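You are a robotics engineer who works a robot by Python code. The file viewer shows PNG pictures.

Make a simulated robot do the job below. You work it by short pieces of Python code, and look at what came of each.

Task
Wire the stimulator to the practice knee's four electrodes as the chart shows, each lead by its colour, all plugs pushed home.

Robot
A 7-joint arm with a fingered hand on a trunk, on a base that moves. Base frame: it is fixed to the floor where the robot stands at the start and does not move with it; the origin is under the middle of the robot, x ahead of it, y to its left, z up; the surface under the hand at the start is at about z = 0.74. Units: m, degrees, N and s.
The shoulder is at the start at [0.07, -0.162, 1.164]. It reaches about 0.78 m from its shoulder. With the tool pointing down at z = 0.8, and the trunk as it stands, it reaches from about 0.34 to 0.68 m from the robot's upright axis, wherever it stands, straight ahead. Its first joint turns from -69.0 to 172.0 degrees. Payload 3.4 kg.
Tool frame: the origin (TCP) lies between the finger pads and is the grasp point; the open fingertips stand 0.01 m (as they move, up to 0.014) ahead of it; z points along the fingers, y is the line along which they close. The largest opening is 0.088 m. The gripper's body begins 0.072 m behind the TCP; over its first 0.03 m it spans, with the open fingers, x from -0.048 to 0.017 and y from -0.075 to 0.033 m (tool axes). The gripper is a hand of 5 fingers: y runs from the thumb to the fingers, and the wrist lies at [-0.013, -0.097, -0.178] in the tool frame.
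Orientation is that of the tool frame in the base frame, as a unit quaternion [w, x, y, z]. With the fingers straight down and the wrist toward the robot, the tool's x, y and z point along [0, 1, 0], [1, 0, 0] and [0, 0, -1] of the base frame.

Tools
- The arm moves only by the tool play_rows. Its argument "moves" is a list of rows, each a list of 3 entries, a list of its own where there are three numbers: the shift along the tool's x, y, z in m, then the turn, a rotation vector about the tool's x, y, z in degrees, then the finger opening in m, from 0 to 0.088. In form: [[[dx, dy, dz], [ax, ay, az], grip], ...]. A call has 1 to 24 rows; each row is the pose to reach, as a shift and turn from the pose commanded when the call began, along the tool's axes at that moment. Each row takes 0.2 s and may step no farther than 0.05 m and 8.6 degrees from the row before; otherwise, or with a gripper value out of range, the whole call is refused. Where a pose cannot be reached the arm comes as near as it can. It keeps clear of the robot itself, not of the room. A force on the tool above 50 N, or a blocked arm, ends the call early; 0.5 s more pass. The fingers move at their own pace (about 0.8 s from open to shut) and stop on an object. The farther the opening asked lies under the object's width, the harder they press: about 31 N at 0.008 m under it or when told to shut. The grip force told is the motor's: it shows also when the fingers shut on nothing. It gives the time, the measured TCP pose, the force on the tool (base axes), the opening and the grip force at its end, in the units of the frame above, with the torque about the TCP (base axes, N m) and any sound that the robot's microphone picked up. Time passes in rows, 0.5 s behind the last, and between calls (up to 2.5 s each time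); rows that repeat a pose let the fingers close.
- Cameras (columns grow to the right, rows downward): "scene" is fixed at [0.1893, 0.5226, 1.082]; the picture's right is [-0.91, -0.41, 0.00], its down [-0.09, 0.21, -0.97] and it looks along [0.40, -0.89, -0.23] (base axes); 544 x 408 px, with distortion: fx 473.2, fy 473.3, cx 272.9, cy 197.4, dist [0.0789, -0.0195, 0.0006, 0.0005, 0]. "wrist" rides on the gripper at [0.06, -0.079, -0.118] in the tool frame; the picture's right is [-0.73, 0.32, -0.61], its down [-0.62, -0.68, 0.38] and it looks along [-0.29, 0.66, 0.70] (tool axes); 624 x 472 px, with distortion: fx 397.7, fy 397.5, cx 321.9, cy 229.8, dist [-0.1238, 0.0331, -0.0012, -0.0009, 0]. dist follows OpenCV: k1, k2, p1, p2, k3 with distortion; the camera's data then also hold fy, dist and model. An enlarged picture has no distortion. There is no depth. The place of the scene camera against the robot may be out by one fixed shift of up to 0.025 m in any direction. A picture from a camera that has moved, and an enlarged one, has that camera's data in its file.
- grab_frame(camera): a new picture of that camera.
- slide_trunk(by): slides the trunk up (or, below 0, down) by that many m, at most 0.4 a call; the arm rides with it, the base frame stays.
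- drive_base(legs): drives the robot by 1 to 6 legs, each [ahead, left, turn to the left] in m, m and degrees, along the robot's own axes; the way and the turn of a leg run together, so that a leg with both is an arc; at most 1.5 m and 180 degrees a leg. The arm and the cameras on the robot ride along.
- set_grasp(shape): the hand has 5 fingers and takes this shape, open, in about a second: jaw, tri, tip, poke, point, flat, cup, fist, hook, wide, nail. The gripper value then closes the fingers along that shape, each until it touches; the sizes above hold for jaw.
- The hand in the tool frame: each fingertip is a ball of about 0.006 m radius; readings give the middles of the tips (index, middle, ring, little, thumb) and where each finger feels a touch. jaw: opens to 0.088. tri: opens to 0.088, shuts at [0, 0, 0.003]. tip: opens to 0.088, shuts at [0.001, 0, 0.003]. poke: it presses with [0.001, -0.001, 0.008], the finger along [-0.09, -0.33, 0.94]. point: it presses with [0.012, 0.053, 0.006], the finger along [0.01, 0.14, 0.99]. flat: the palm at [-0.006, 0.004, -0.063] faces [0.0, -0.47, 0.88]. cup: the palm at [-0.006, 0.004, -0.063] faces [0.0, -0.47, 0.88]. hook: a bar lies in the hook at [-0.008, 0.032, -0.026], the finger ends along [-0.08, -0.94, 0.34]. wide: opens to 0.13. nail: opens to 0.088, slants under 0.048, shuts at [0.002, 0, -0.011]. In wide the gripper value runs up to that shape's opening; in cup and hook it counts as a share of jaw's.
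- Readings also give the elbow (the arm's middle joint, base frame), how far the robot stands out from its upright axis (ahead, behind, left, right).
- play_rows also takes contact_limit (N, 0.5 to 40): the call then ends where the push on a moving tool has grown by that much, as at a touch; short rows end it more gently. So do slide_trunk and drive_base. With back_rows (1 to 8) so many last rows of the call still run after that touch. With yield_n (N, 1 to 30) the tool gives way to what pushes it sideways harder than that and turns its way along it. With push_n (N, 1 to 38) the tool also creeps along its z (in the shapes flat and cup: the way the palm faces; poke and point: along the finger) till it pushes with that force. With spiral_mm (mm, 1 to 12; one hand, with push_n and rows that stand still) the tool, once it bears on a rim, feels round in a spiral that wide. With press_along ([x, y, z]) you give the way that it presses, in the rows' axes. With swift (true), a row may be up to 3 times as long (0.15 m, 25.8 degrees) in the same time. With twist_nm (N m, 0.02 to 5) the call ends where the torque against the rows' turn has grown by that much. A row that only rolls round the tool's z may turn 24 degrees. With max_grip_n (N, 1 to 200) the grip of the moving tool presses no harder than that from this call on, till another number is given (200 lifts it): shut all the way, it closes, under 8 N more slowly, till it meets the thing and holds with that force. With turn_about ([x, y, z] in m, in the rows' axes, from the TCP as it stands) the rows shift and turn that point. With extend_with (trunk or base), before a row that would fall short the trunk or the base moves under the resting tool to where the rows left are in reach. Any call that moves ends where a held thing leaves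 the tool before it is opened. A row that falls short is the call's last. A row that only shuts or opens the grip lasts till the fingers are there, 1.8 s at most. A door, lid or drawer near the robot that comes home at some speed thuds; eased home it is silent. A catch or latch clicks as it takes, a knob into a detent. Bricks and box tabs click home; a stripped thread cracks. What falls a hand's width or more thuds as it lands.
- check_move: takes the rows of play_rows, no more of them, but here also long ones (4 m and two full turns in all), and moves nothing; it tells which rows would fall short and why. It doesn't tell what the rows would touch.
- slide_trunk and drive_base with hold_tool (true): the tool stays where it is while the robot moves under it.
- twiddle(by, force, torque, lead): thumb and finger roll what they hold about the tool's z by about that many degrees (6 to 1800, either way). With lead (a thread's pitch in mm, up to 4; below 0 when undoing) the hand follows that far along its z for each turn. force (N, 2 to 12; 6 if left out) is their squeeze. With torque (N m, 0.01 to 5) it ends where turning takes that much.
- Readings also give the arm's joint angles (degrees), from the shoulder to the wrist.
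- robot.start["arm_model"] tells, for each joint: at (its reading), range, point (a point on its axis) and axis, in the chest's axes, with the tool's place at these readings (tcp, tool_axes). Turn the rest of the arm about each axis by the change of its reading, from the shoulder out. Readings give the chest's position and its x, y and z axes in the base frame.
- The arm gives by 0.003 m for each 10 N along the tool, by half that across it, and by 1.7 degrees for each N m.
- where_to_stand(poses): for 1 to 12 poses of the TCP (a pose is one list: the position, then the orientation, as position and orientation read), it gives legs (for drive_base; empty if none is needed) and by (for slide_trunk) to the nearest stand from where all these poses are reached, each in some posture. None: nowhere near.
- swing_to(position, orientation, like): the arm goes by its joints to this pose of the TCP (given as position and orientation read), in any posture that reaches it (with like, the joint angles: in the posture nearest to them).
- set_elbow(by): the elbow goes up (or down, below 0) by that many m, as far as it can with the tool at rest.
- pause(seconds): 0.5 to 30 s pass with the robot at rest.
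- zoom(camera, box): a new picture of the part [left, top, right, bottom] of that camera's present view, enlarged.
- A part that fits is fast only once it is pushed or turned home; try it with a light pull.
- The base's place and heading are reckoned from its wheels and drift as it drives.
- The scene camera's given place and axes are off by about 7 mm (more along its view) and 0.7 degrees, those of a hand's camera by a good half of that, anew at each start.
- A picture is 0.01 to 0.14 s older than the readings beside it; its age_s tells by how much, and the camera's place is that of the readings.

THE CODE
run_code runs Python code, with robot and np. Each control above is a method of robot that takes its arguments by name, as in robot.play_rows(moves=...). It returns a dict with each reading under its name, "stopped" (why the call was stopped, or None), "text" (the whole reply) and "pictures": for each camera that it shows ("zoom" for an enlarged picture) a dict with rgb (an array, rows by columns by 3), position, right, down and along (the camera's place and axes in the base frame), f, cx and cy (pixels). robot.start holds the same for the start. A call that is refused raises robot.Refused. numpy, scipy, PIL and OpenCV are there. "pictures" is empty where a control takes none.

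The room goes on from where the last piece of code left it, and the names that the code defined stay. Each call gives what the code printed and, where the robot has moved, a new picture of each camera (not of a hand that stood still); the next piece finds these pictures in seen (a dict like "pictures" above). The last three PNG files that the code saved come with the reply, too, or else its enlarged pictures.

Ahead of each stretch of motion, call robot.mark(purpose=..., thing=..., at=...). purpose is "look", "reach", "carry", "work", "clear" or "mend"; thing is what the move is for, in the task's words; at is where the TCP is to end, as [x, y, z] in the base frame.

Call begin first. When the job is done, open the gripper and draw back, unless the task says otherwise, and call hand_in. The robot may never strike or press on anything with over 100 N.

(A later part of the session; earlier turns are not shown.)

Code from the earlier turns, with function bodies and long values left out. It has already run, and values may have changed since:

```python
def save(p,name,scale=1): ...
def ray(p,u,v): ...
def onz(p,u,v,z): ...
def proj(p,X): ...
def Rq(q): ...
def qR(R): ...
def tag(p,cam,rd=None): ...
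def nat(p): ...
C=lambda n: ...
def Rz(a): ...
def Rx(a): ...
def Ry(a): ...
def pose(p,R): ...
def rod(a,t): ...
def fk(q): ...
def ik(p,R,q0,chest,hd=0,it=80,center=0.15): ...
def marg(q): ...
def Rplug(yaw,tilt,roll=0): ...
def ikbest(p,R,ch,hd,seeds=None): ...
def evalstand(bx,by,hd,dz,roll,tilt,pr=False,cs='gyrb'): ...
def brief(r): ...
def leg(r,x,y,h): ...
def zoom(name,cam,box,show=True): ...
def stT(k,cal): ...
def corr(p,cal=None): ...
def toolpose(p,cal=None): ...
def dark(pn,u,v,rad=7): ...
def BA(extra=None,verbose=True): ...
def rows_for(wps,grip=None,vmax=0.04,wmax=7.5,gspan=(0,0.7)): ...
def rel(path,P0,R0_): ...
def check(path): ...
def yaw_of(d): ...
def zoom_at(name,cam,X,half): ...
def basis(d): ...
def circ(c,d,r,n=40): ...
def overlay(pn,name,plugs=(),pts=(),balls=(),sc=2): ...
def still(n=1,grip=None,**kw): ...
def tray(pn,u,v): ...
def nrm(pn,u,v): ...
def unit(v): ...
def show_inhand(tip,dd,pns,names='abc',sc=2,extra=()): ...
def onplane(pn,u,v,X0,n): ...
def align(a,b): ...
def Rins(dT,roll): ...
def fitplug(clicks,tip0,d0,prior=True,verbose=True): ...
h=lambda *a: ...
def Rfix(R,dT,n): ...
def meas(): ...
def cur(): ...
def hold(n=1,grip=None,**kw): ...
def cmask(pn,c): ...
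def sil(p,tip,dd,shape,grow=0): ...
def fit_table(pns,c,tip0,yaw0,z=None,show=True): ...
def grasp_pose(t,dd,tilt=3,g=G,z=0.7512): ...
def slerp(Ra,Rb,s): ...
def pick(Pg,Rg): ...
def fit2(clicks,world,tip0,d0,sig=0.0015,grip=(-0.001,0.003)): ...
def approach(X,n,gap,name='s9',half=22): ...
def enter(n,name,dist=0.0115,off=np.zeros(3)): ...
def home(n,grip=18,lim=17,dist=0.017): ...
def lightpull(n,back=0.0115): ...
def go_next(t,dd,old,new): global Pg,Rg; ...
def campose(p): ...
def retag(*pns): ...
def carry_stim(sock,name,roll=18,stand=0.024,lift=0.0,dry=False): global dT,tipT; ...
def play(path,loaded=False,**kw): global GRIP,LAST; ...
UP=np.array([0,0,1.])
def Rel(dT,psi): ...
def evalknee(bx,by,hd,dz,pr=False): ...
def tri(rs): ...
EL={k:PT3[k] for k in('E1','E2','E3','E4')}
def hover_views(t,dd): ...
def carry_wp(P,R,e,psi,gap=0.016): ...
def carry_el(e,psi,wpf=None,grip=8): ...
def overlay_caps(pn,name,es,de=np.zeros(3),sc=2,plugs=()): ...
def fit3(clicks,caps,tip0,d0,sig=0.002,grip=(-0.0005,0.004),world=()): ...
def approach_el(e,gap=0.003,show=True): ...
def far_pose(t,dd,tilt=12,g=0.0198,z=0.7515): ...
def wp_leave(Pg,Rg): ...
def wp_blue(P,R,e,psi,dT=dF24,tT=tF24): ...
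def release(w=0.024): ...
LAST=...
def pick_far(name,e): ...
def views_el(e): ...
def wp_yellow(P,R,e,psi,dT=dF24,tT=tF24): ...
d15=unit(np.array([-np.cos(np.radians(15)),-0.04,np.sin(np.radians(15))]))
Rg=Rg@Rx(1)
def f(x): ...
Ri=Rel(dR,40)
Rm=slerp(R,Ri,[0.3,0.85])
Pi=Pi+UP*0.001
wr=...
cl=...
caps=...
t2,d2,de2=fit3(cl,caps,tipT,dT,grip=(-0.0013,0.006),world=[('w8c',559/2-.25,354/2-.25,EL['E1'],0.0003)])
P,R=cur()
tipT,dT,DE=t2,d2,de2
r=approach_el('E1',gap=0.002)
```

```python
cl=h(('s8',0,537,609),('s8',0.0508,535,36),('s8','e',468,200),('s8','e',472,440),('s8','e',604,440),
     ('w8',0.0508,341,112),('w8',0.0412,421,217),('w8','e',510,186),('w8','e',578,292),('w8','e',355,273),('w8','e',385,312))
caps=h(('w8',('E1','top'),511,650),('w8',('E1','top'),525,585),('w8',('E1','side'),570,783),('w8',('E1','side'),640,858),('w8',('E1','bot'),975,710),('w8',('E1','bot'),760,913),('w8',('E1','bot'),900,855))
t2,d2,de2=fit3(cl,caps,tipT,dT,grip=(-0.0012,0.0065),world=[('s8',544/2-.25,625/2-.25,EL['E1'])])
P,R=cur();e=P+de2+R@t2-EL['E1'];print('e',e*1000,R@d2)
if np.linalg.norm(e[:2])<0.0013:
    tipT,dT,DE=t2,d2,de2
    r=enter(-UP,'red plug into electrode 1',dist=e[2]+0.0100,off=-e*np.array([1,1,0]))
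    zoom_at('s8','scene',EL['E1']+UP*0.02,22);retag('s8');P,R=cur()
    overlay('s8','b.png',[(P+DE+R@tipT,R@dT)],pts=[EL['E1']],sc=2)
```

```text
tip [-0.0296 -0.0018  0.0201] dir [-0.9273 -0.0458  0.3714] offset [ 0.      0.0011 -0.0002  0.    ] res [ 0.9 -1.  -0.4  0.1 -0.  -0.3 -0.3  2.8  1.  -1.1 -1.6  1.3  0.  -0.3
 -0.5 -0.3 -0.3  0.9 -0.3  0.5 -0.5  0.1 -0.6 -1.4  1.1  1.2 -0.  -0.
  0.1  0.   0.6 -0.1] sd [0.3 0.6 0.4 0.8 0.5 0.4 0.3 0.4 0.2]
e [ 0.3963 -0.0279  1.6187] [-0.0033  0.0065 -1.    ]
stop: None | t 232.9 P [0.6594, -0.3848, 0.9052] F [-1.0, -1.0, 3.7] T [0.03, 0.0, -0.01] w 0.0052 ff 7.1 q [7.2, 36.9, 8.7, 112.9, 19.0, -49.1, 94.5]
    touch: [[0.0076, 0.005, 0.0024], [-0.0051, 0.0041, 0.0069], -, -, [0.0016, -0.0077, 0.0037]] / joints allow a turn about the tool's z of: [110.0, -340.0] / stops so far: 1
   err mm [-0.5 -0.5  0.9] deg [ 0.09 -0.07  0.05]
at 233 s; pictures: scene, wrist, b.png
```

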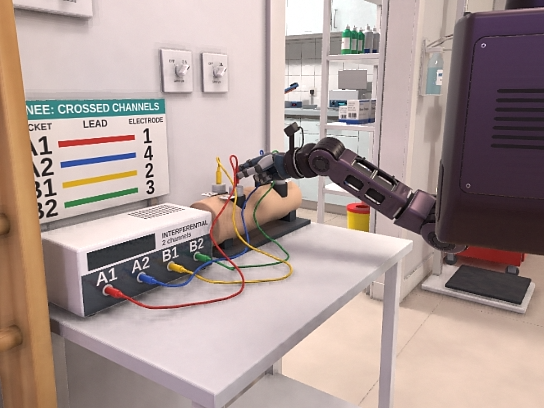

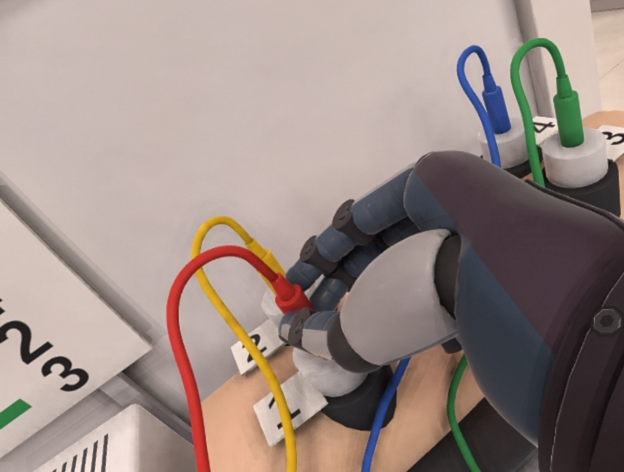

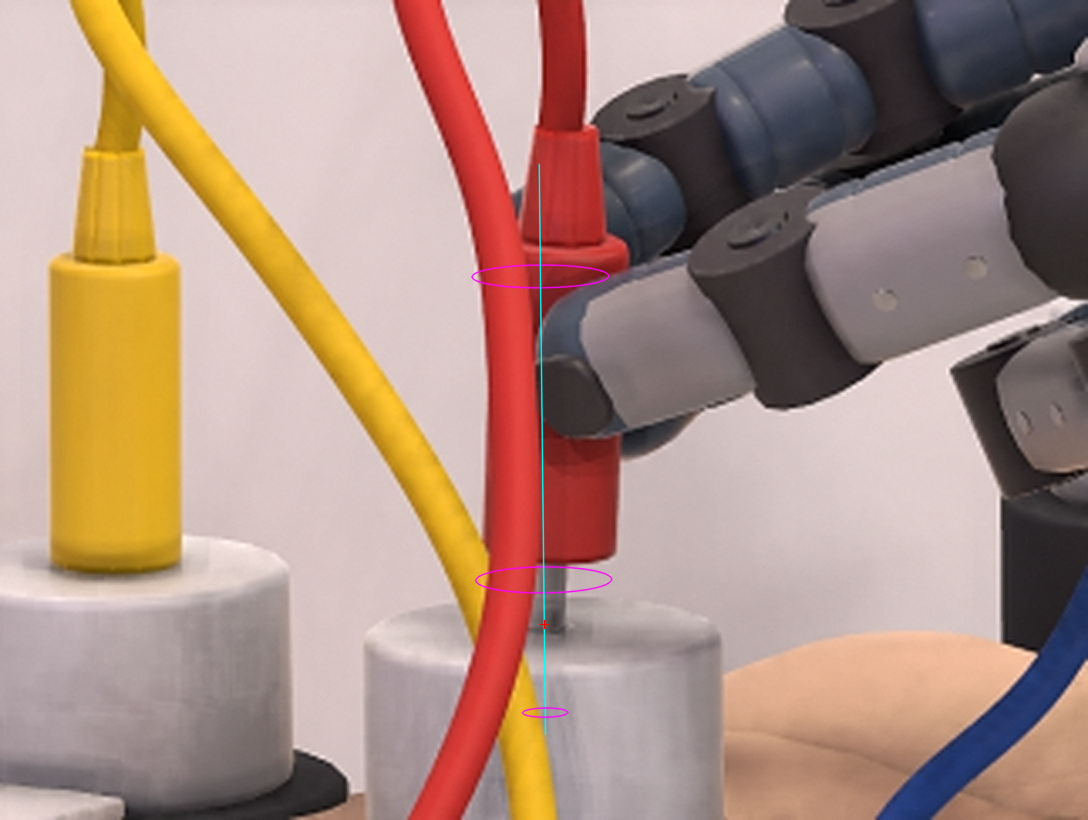

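```python
P,R=cur()
Rn=Rfix(R,d15,-UP)
Xs=EL['E1']+UP*(0.031-0.0075)
Pn=Xs-np.array([0.0002,0.0014,-0.0015])-Rn@np.array([0,-0.0013,0.0026])
print(P,Pn)
robot.mark(purpose='reach',thing='red plug at electrode 1 (deeper grip for pressing)',at=Pn.round(3).tolist())
P1=P+UP*0.0008
path=[(P1,R,0.012),(P1,R,0.022)]
for s in (0.15,0.45,0.8,1): path.append((P1+(Pn-P1)*s,slerp(R,Rn,s),0.022))
r=play(path,loaded=True)
print(r['fingertips'])
P,R=cur()
zoom_at('s8','scene',EL['E1']+UP*0.02,22);zoom_at('w8','wrist',(P+EL['E1']*1.3)/2.3,100);retag('s8','w8')
pl=(EL['E1']-UP*0.0075,-UP)
overlay('s8','b.png',[pl],pts=[EL['E1']],sc=2)
overlay_caps('w8','a.png',['E1'],de=DE,plugs=[(pl[0]-DE,pl[1])])
```

```text
[ 0.6599 -0.3843  0.9043] [ 0.6646 -0.3827  0.9048]
stop: None | t 235.0 P [0.6646, -0.383, 0.9033] F [-0.4, -0.6, -0.1] T [0.01, 0.02, -0.02] w 0.0213 ff 0.1 q [6.1, 33.3, 10.1, 110.6, 18.5, -40.9, 94.7]
    joints allow a turn about the tool's z of: [170.0, -330.0] / stops so far: 1
   err mm [-0.  -0.3 -1.5] deg [-0.    0.1   0.25]
[[0.0072, 0.0171, 0.0044], [-0.007, 0.0176, 0.0026], [-0.0203, -0.0061, -0.0467], [-0.0301, -0.007, -0.0516], [-0.0007, -0.0176, 0.0025]]
at 235 s; pictures: scene, wrist, b.png, a.png
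```

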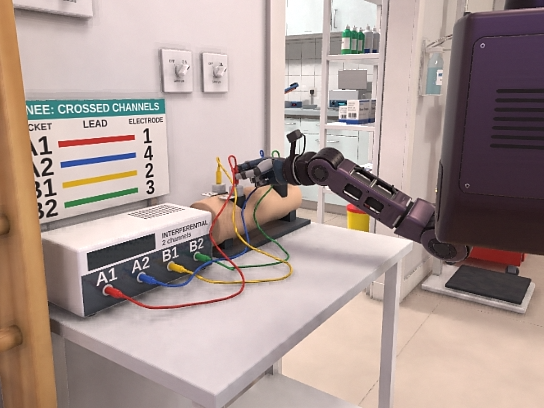

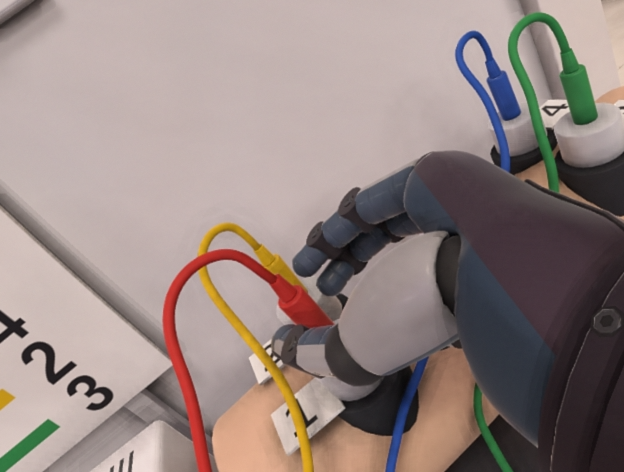

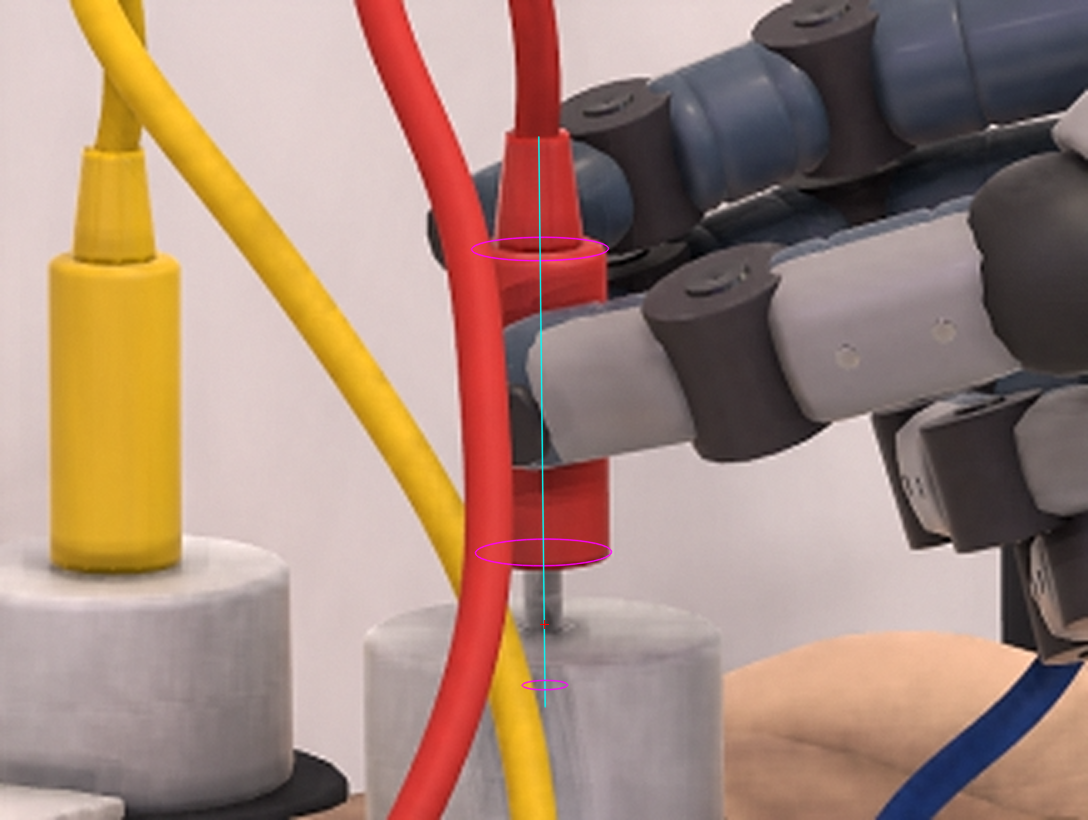

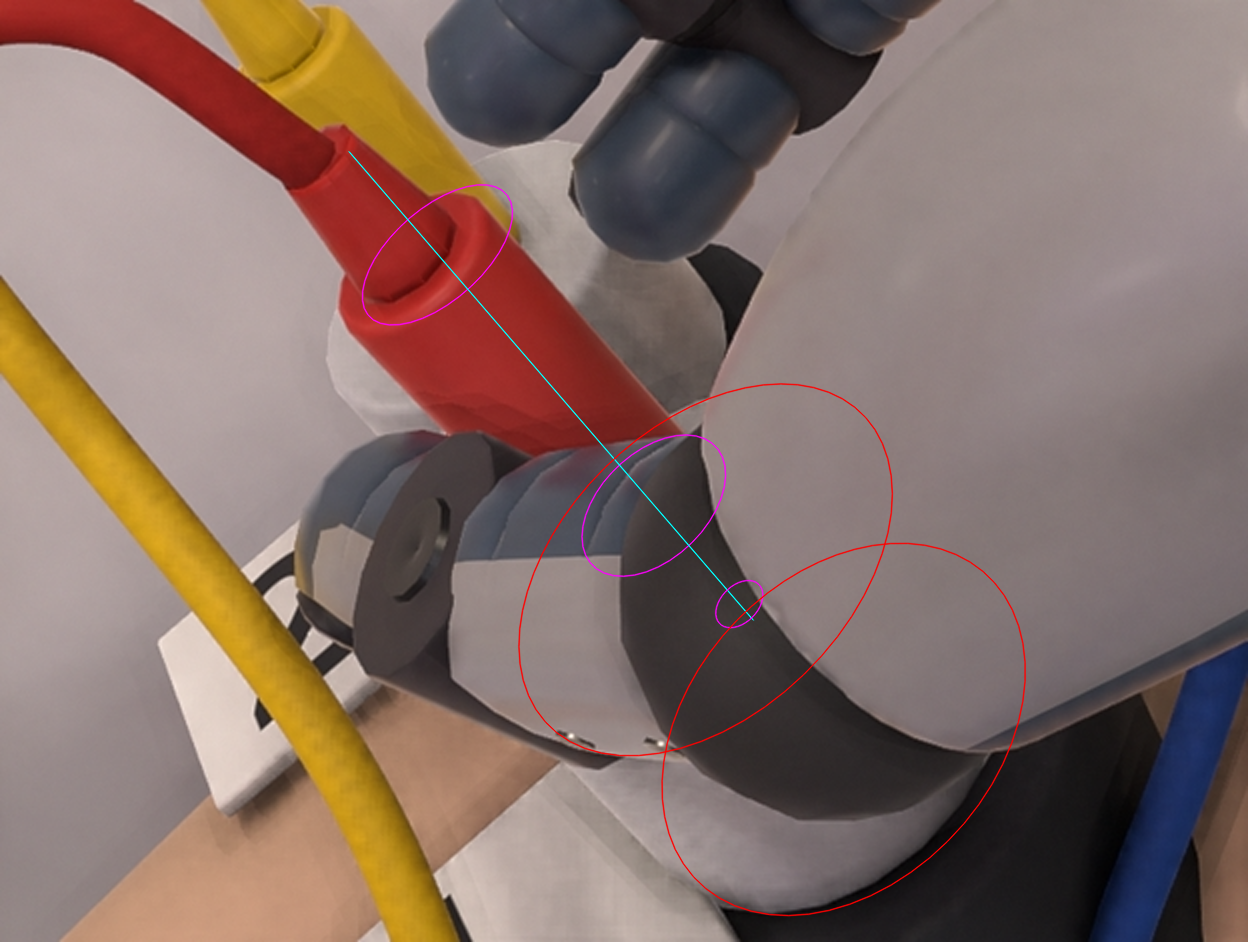

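```python
print(LAST['elbow'])
P,R=cur();P1=P+UP*0.0006
r=play([(P1,R,0.015),(P1,R,0),(P1,R,0)],max_grip_n=16)
print(r['fingertips'])
zoom_at('s8','scene',EL['E1']+UP*0.02,22);retag('s8')
overlay('s8','a.png',[(EL['E1']-UP*0.0075,-UP)],pts=[EL['E1']],sc=1)
tc_=[x for x in r['touch'] if isinstance(x,(list,tuple,np.ndarray))];print(tc_)
if r['finger_force']>12 and len(tc_)==3 and max(x[2] for x in tc_)<0.0052:
    P,R=cur()
    robot.mark(purpose='work',thing='red plug home in electrode 1',at=(P-UP*0.0065).round(3).tolist())
    r=home(-UP,grip=18,lim=17,dist=0.0195)
    print([l for l in r['text'].split('\n') if 'heard' in l])
    zoom_at('s8','scene',EL['E1']+UP*0.02,22);retag('s8');P,R=cur()
    overlay('s8','b.png',[(EL['E1']-UP*0.0135,-UP)],pts=[EL['E1']],sc=2)
```

```text
[0.2218, -0.3781, 0.8301]
stop: None | t 236.4 P [0.6643, -0.3831, 0.9039] F [-1.1, 0.7, -0.5] T [0.0, 0.02, 0.01] w 0.0121 ff 15.4 q [6.2, 33.3, 10.0, 110.6, 18.4, -41.1, 94.8]
    mean force: [-1.18, 1.45, -0.36] / touch: [[0.0061, 0.0072, 0.0024], [-0.007, 0.006, 0.0035], -, -, [0.0001, -0.0058, 0.0022]] / joints allow a turn about the tool's z of: [170.0, -330.0] / stops so far: 1
   err mm [-0.3 -0.4 -1.5] deg [-0.03  0.19  0.27]
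[[0.0062, 0.0103, 0.0041], [-0.0074, 0.0094, 0.0024], [-0.0205, -0.0058, -0.0536], [-0.0293, -0.006, -0.0581], [0.0009, -0.0086, 0.0008]]
[[0.0061, 0.0072, 0.0024], [-0.007, 0.006, 0.0035], [0.0001, -0.0058, 0.0022]]
stop: None | t 240.0 P [0.6619, -0.383, 0.8931] F [-1.8, -0.2, 13.8] T [0.01, -0.02, 0.04] w 0.0105 ff 17.9 q [4.8, 32.7, 9.7, 109.0, 17.5, -37.4, 94.8]
    touch: [[0.0088, 0.0071, 0.0026], [-0.0069, 0.0044, 0.0028], -, -, [0.003, -0.0056, 0.0014]] / joints allow a turn about the tool's z of: [170.0, -330.0] / heard: snap / stops so far: 1
   err mm [-2.6 -0.1  7.8] deg [-0.13 -0.68  0.21]
advance 0.010800000000000032 [[0.0089, 0.0094, 0.0028], [-0.0065, 0.0081, 0.0015], [-0.0214, -0.0041, -0.0554], [-0.0311, -0.0047, -0.0596], [0.0027, -0.0092, 0.0003]]
['heard: snap']
at 240 s; pictures: scene, wrist, a.png, b.png
```

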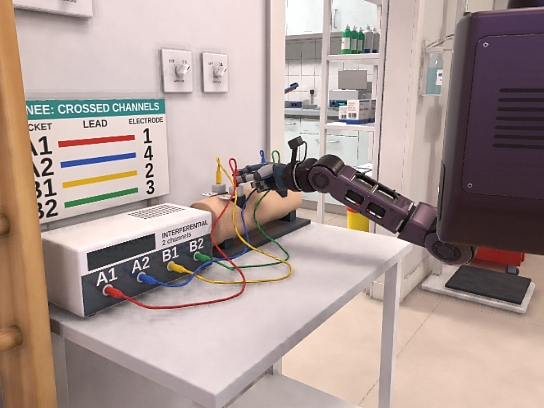

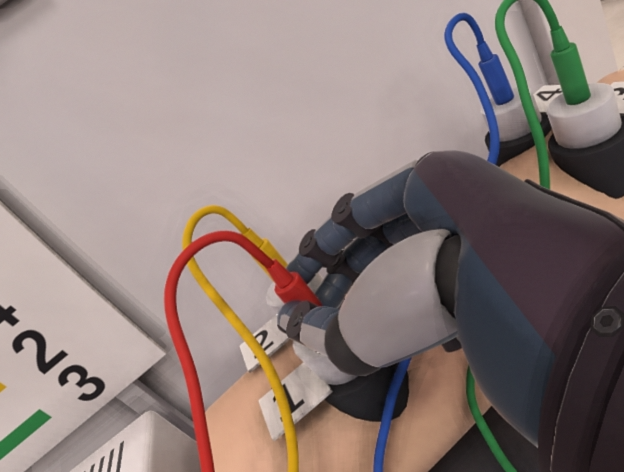

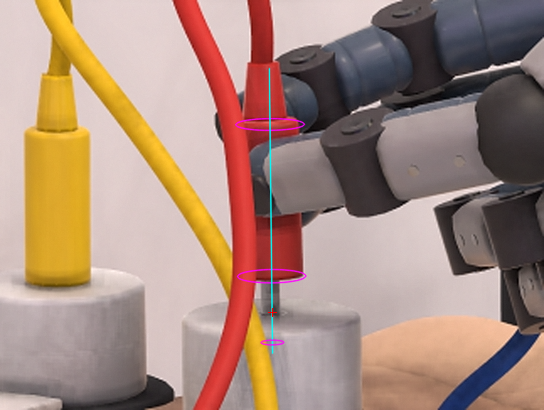

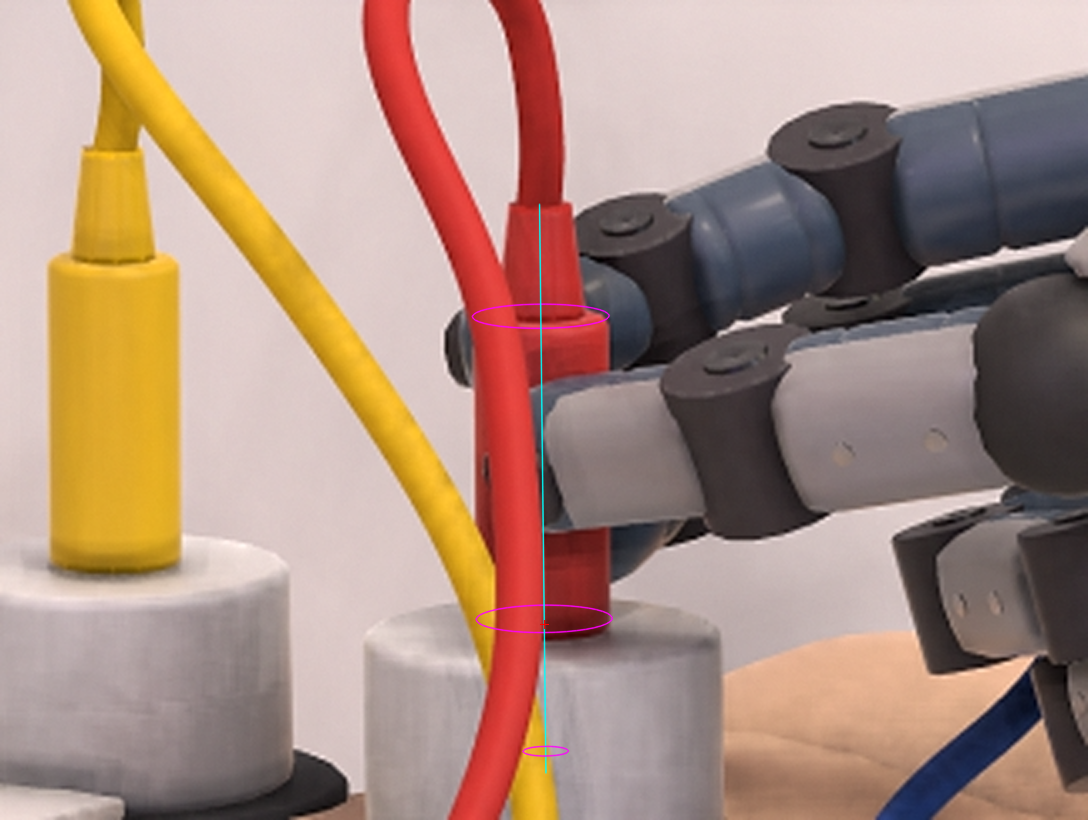

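```python
r=lightpull(-UP,0.0145)
zoom_at('s8','scene',EL['E1']+UP*0.02,22);retag('s8');P,R=cur()
overlay('s8','b.png',[(EL['E1']-UP*0.0135,-UP)],pts=[EL['E1']],sc=2)
```

```text
stop: None | t 241.2 P [0.664, -0.3816, 0.8972] F [-2.9, 0.8, 0.1] T [0.03, 0.07, 0.02] w 0.0094 ff 18.3 q [5.4, 33.1, 9.8, 110.4, 18.0, -40.4, 95.0]
    mean force: [-3.35, 1.34, -0.05] / touch: [[0.0081, 0.0056, 0.0026], [-0.0062, 0.0053, 0.0032], -, -, [-0.0001, -0.0058, 0.0033]] / joints allow a turn about the tool's z of: [170.0, -330.0] / stops so far: 1
   err mm [-0.5  1.3 -2.6] deg [0.2  0.57 0.08]
at 241 s; pictures: scene, wrist, b.png
```

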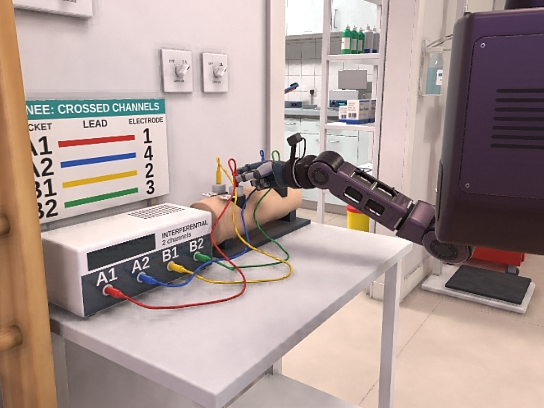

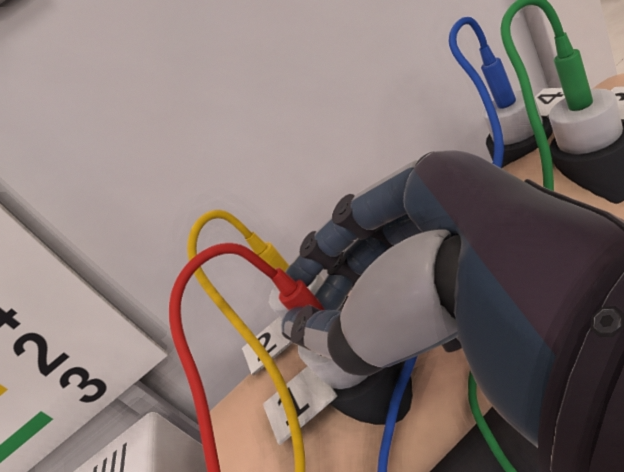

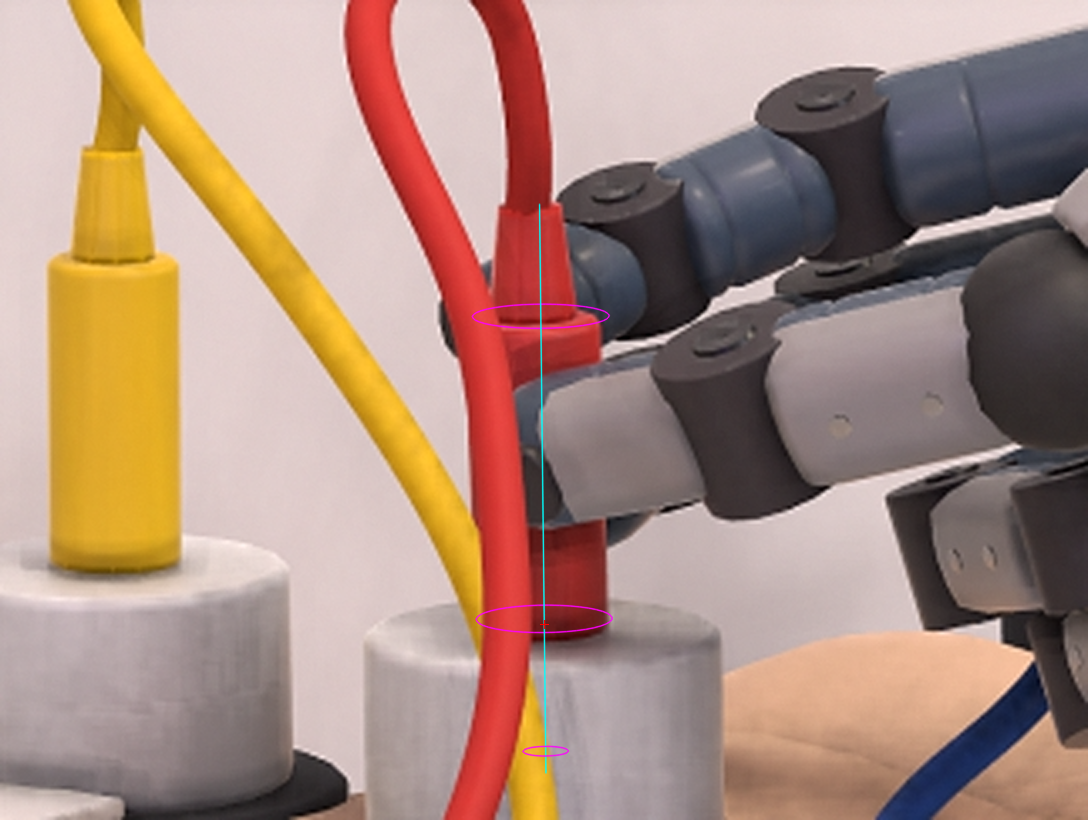

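```python
P,R=cur();zb=-R[:,2]
Rend=slerp(R,Rg,0.25)
Pend=np.array([0.515,-0.415,0.985])
wl=[(P+zb*0.026,R),(P+zb*0.05+np.array([-0.025,0.008,0.01]),slerp(R,Rend,0.15)),(Pend,Rend)]
txt=check(rows_for(wl,vmax=0.03,wmax=6));print(txt)
if txt.startswith('every row'):
    robot.mark(purpose='clear',thing='red plug in electrode 1',at=Pend.round(3).tolist())
    r=release()
    r=play(rows_for(wl,vmax=0.03,wmax=6,grip=0.07,gspan=(0.45,1.0)))
    print([l for l in r['text'].split('\n') if 'heard' in l])
    zoom_at('k1','scene',(EL['E1']+EL['E2'])/2+UP*0.015,28);zoom_at('k2','scene',(EL['E3']+EL['E4'])/2+UP*0.015,26);zoom('k3','scene',[90,140,330,320]);retag('k1','k2','k3')
    overlay('k1','a.png',[(EL[e]-UP*0.0135,-UP) for e in('E1','E2')],sc=2)
    overlay('k2','b.png',[(EL[e]-UP*0.0135,-UP) for e in('E3','E4')],sc=2)
    overlay('k3','c.png',[],sc=2)
```

```text
every row is in reach
fingertips at the last pose, as now bent (base frame): [[0.525, -0.416, 0.991], [0.518, -0.423, 0.978], [0.467, -0.446, 1.0], [0.46, -0.452, 0.994], [0.51, -0.407, 0.982]]
stop: None | t 242.5 P [0.6645, -0.3822, 0.9001] F [0.0, 0.6, 0.1] T [0.01, -0.01, 0.02] w 0.0232 ff 0.0 q [5.6, 33.0, 9.8, 110.3, 17.9, -40.1, 95.0]
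    mean force: [-1.06, 0.49, -1.07] / joints allow a turn about the tool's z of: [170.0, -330.0] / stops so far: 1
   err mm [0.  0.7 0.3] deg [0.01 0.02 0.14]
stop: None | t 244.7 P [0.5147, -0.4135, 0.9852] F [1.0, 0.0, 0.1] T [-0.01, -0.02, 0.01] w 0.0685 ff 0.1 q [-30.1, 55.9, 49.8, 136.4, 49.2, -58.7, 86.3]
    joints allow a turn about the tool's z of: [60.0, -30.0] / stops so far: 1
   err mm [-0.3  1.5  0.2] deg [-0.1   0.01  0.21]
[]
at 245 s; pictures: scene, wrist, a.png, b.png, c.png
```

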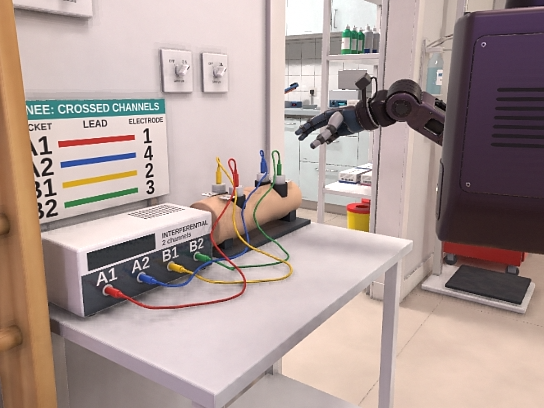

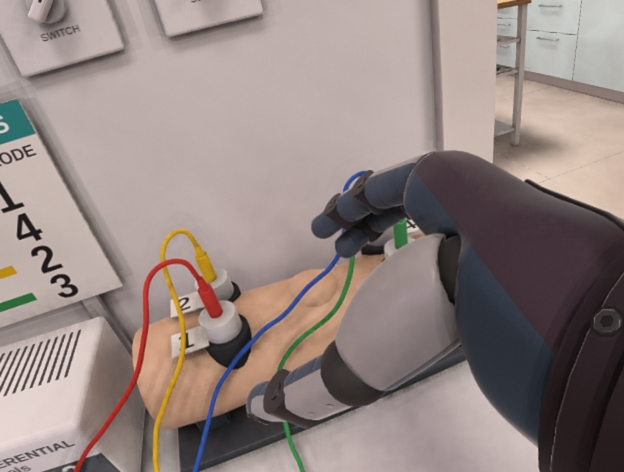

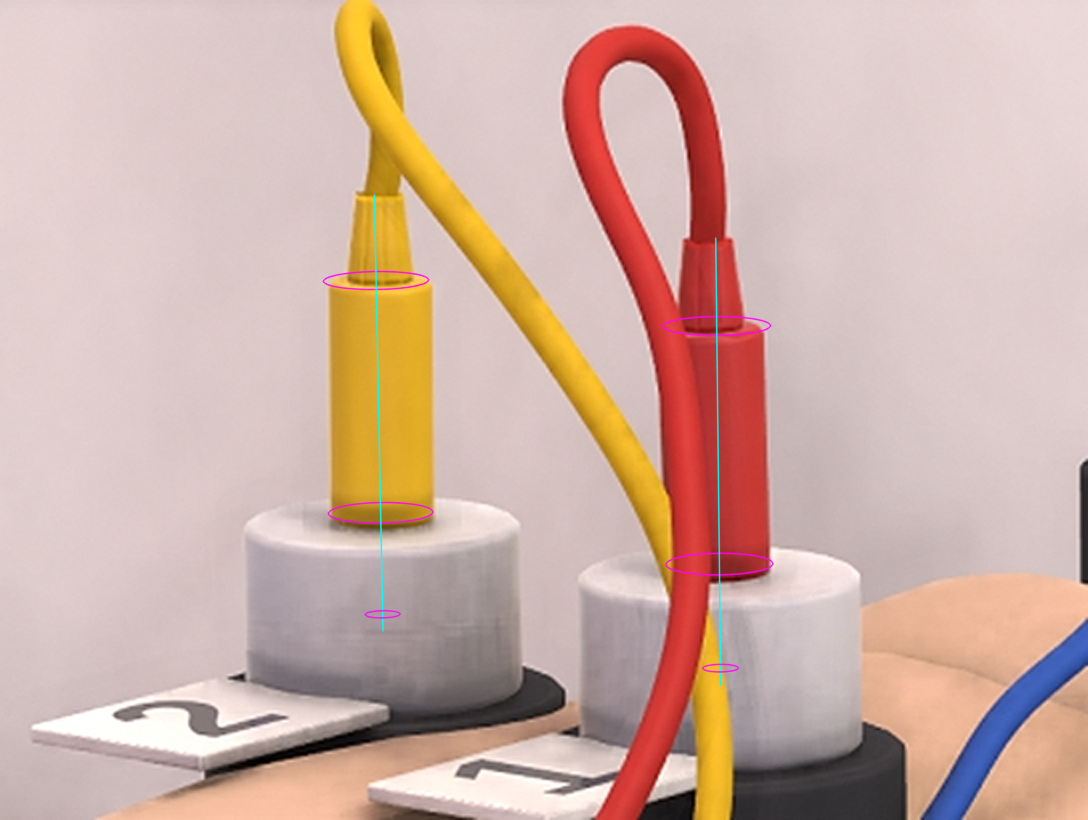

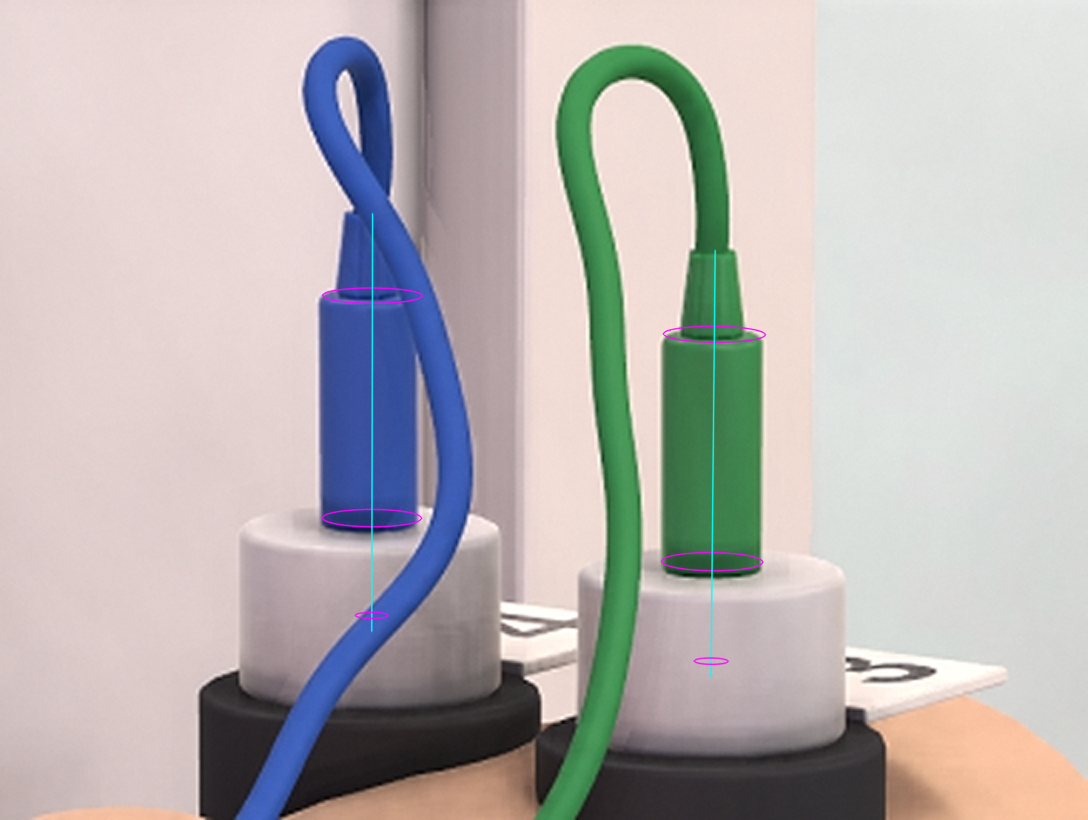

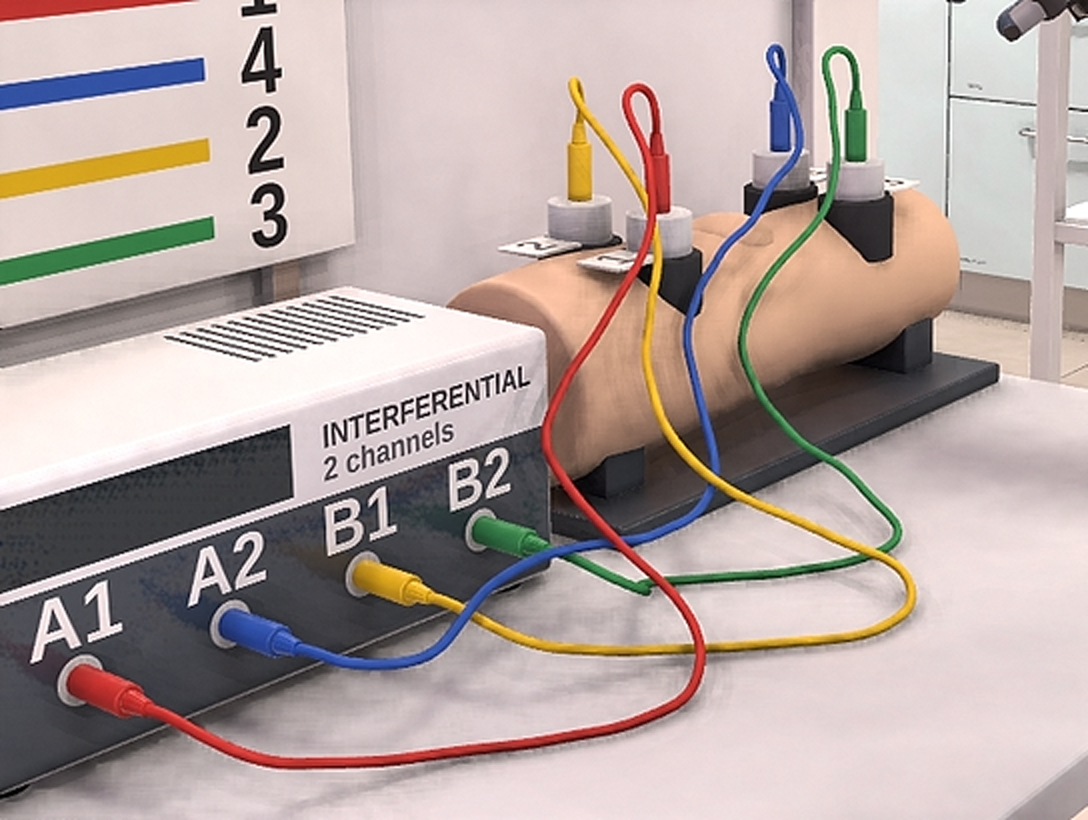

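```python
zoom('q1','scene',[95,262,165,314]);zoom('q2','scene',[158,238,222,286]);retag('q1','q2')
overlay('q1','a.png',[],sc=2);overlay('q2','b.png',[],sc=2)
```

```text
at 245 s; pictures: a.png, b.png
```

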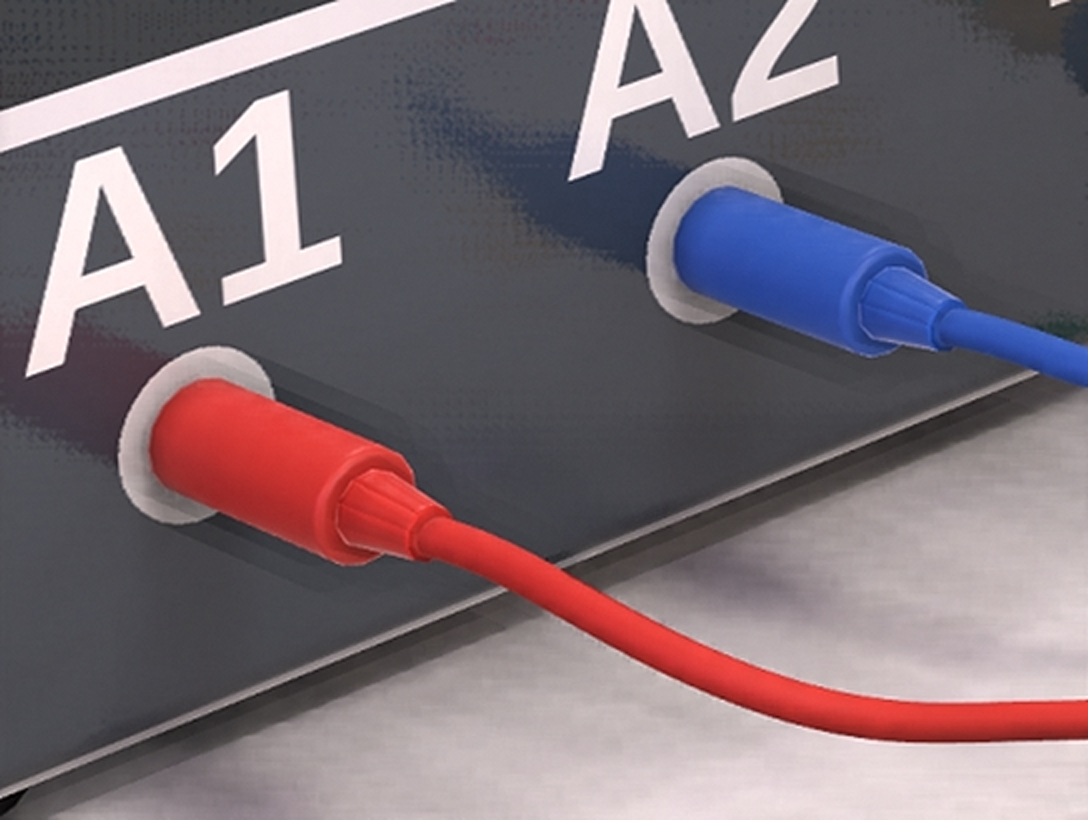

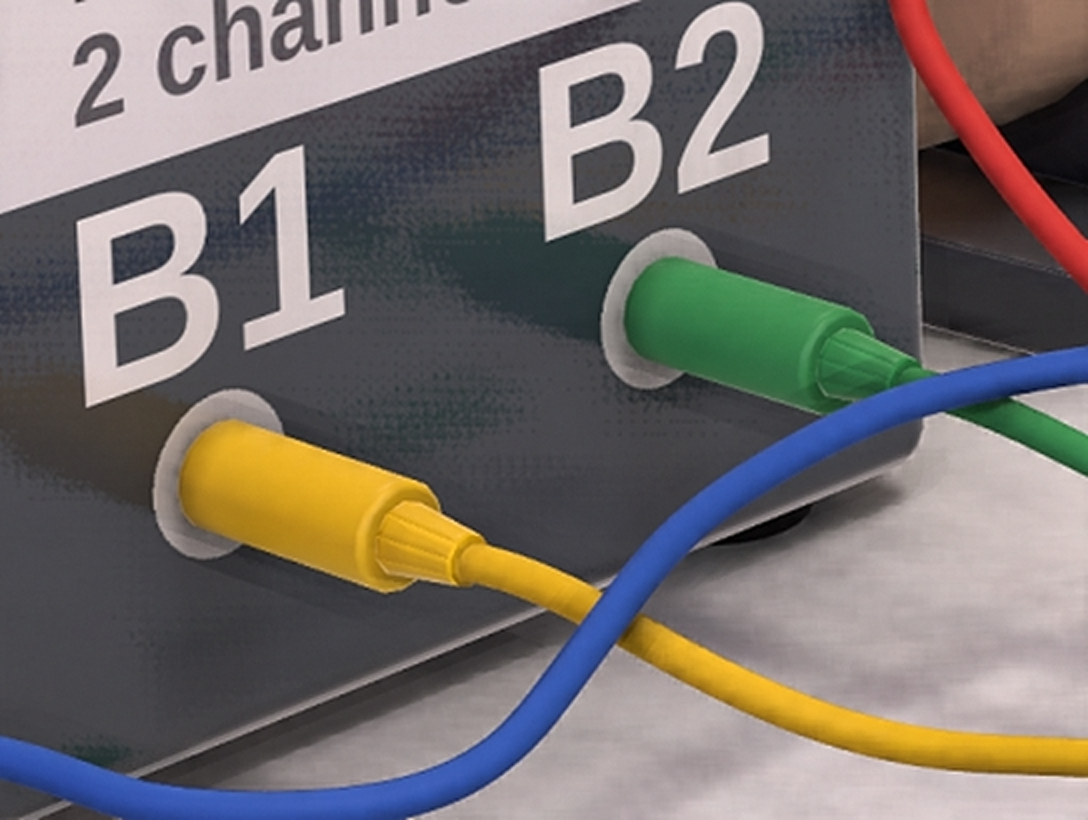

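Request:
hand_in()

```text
Handed in.
```

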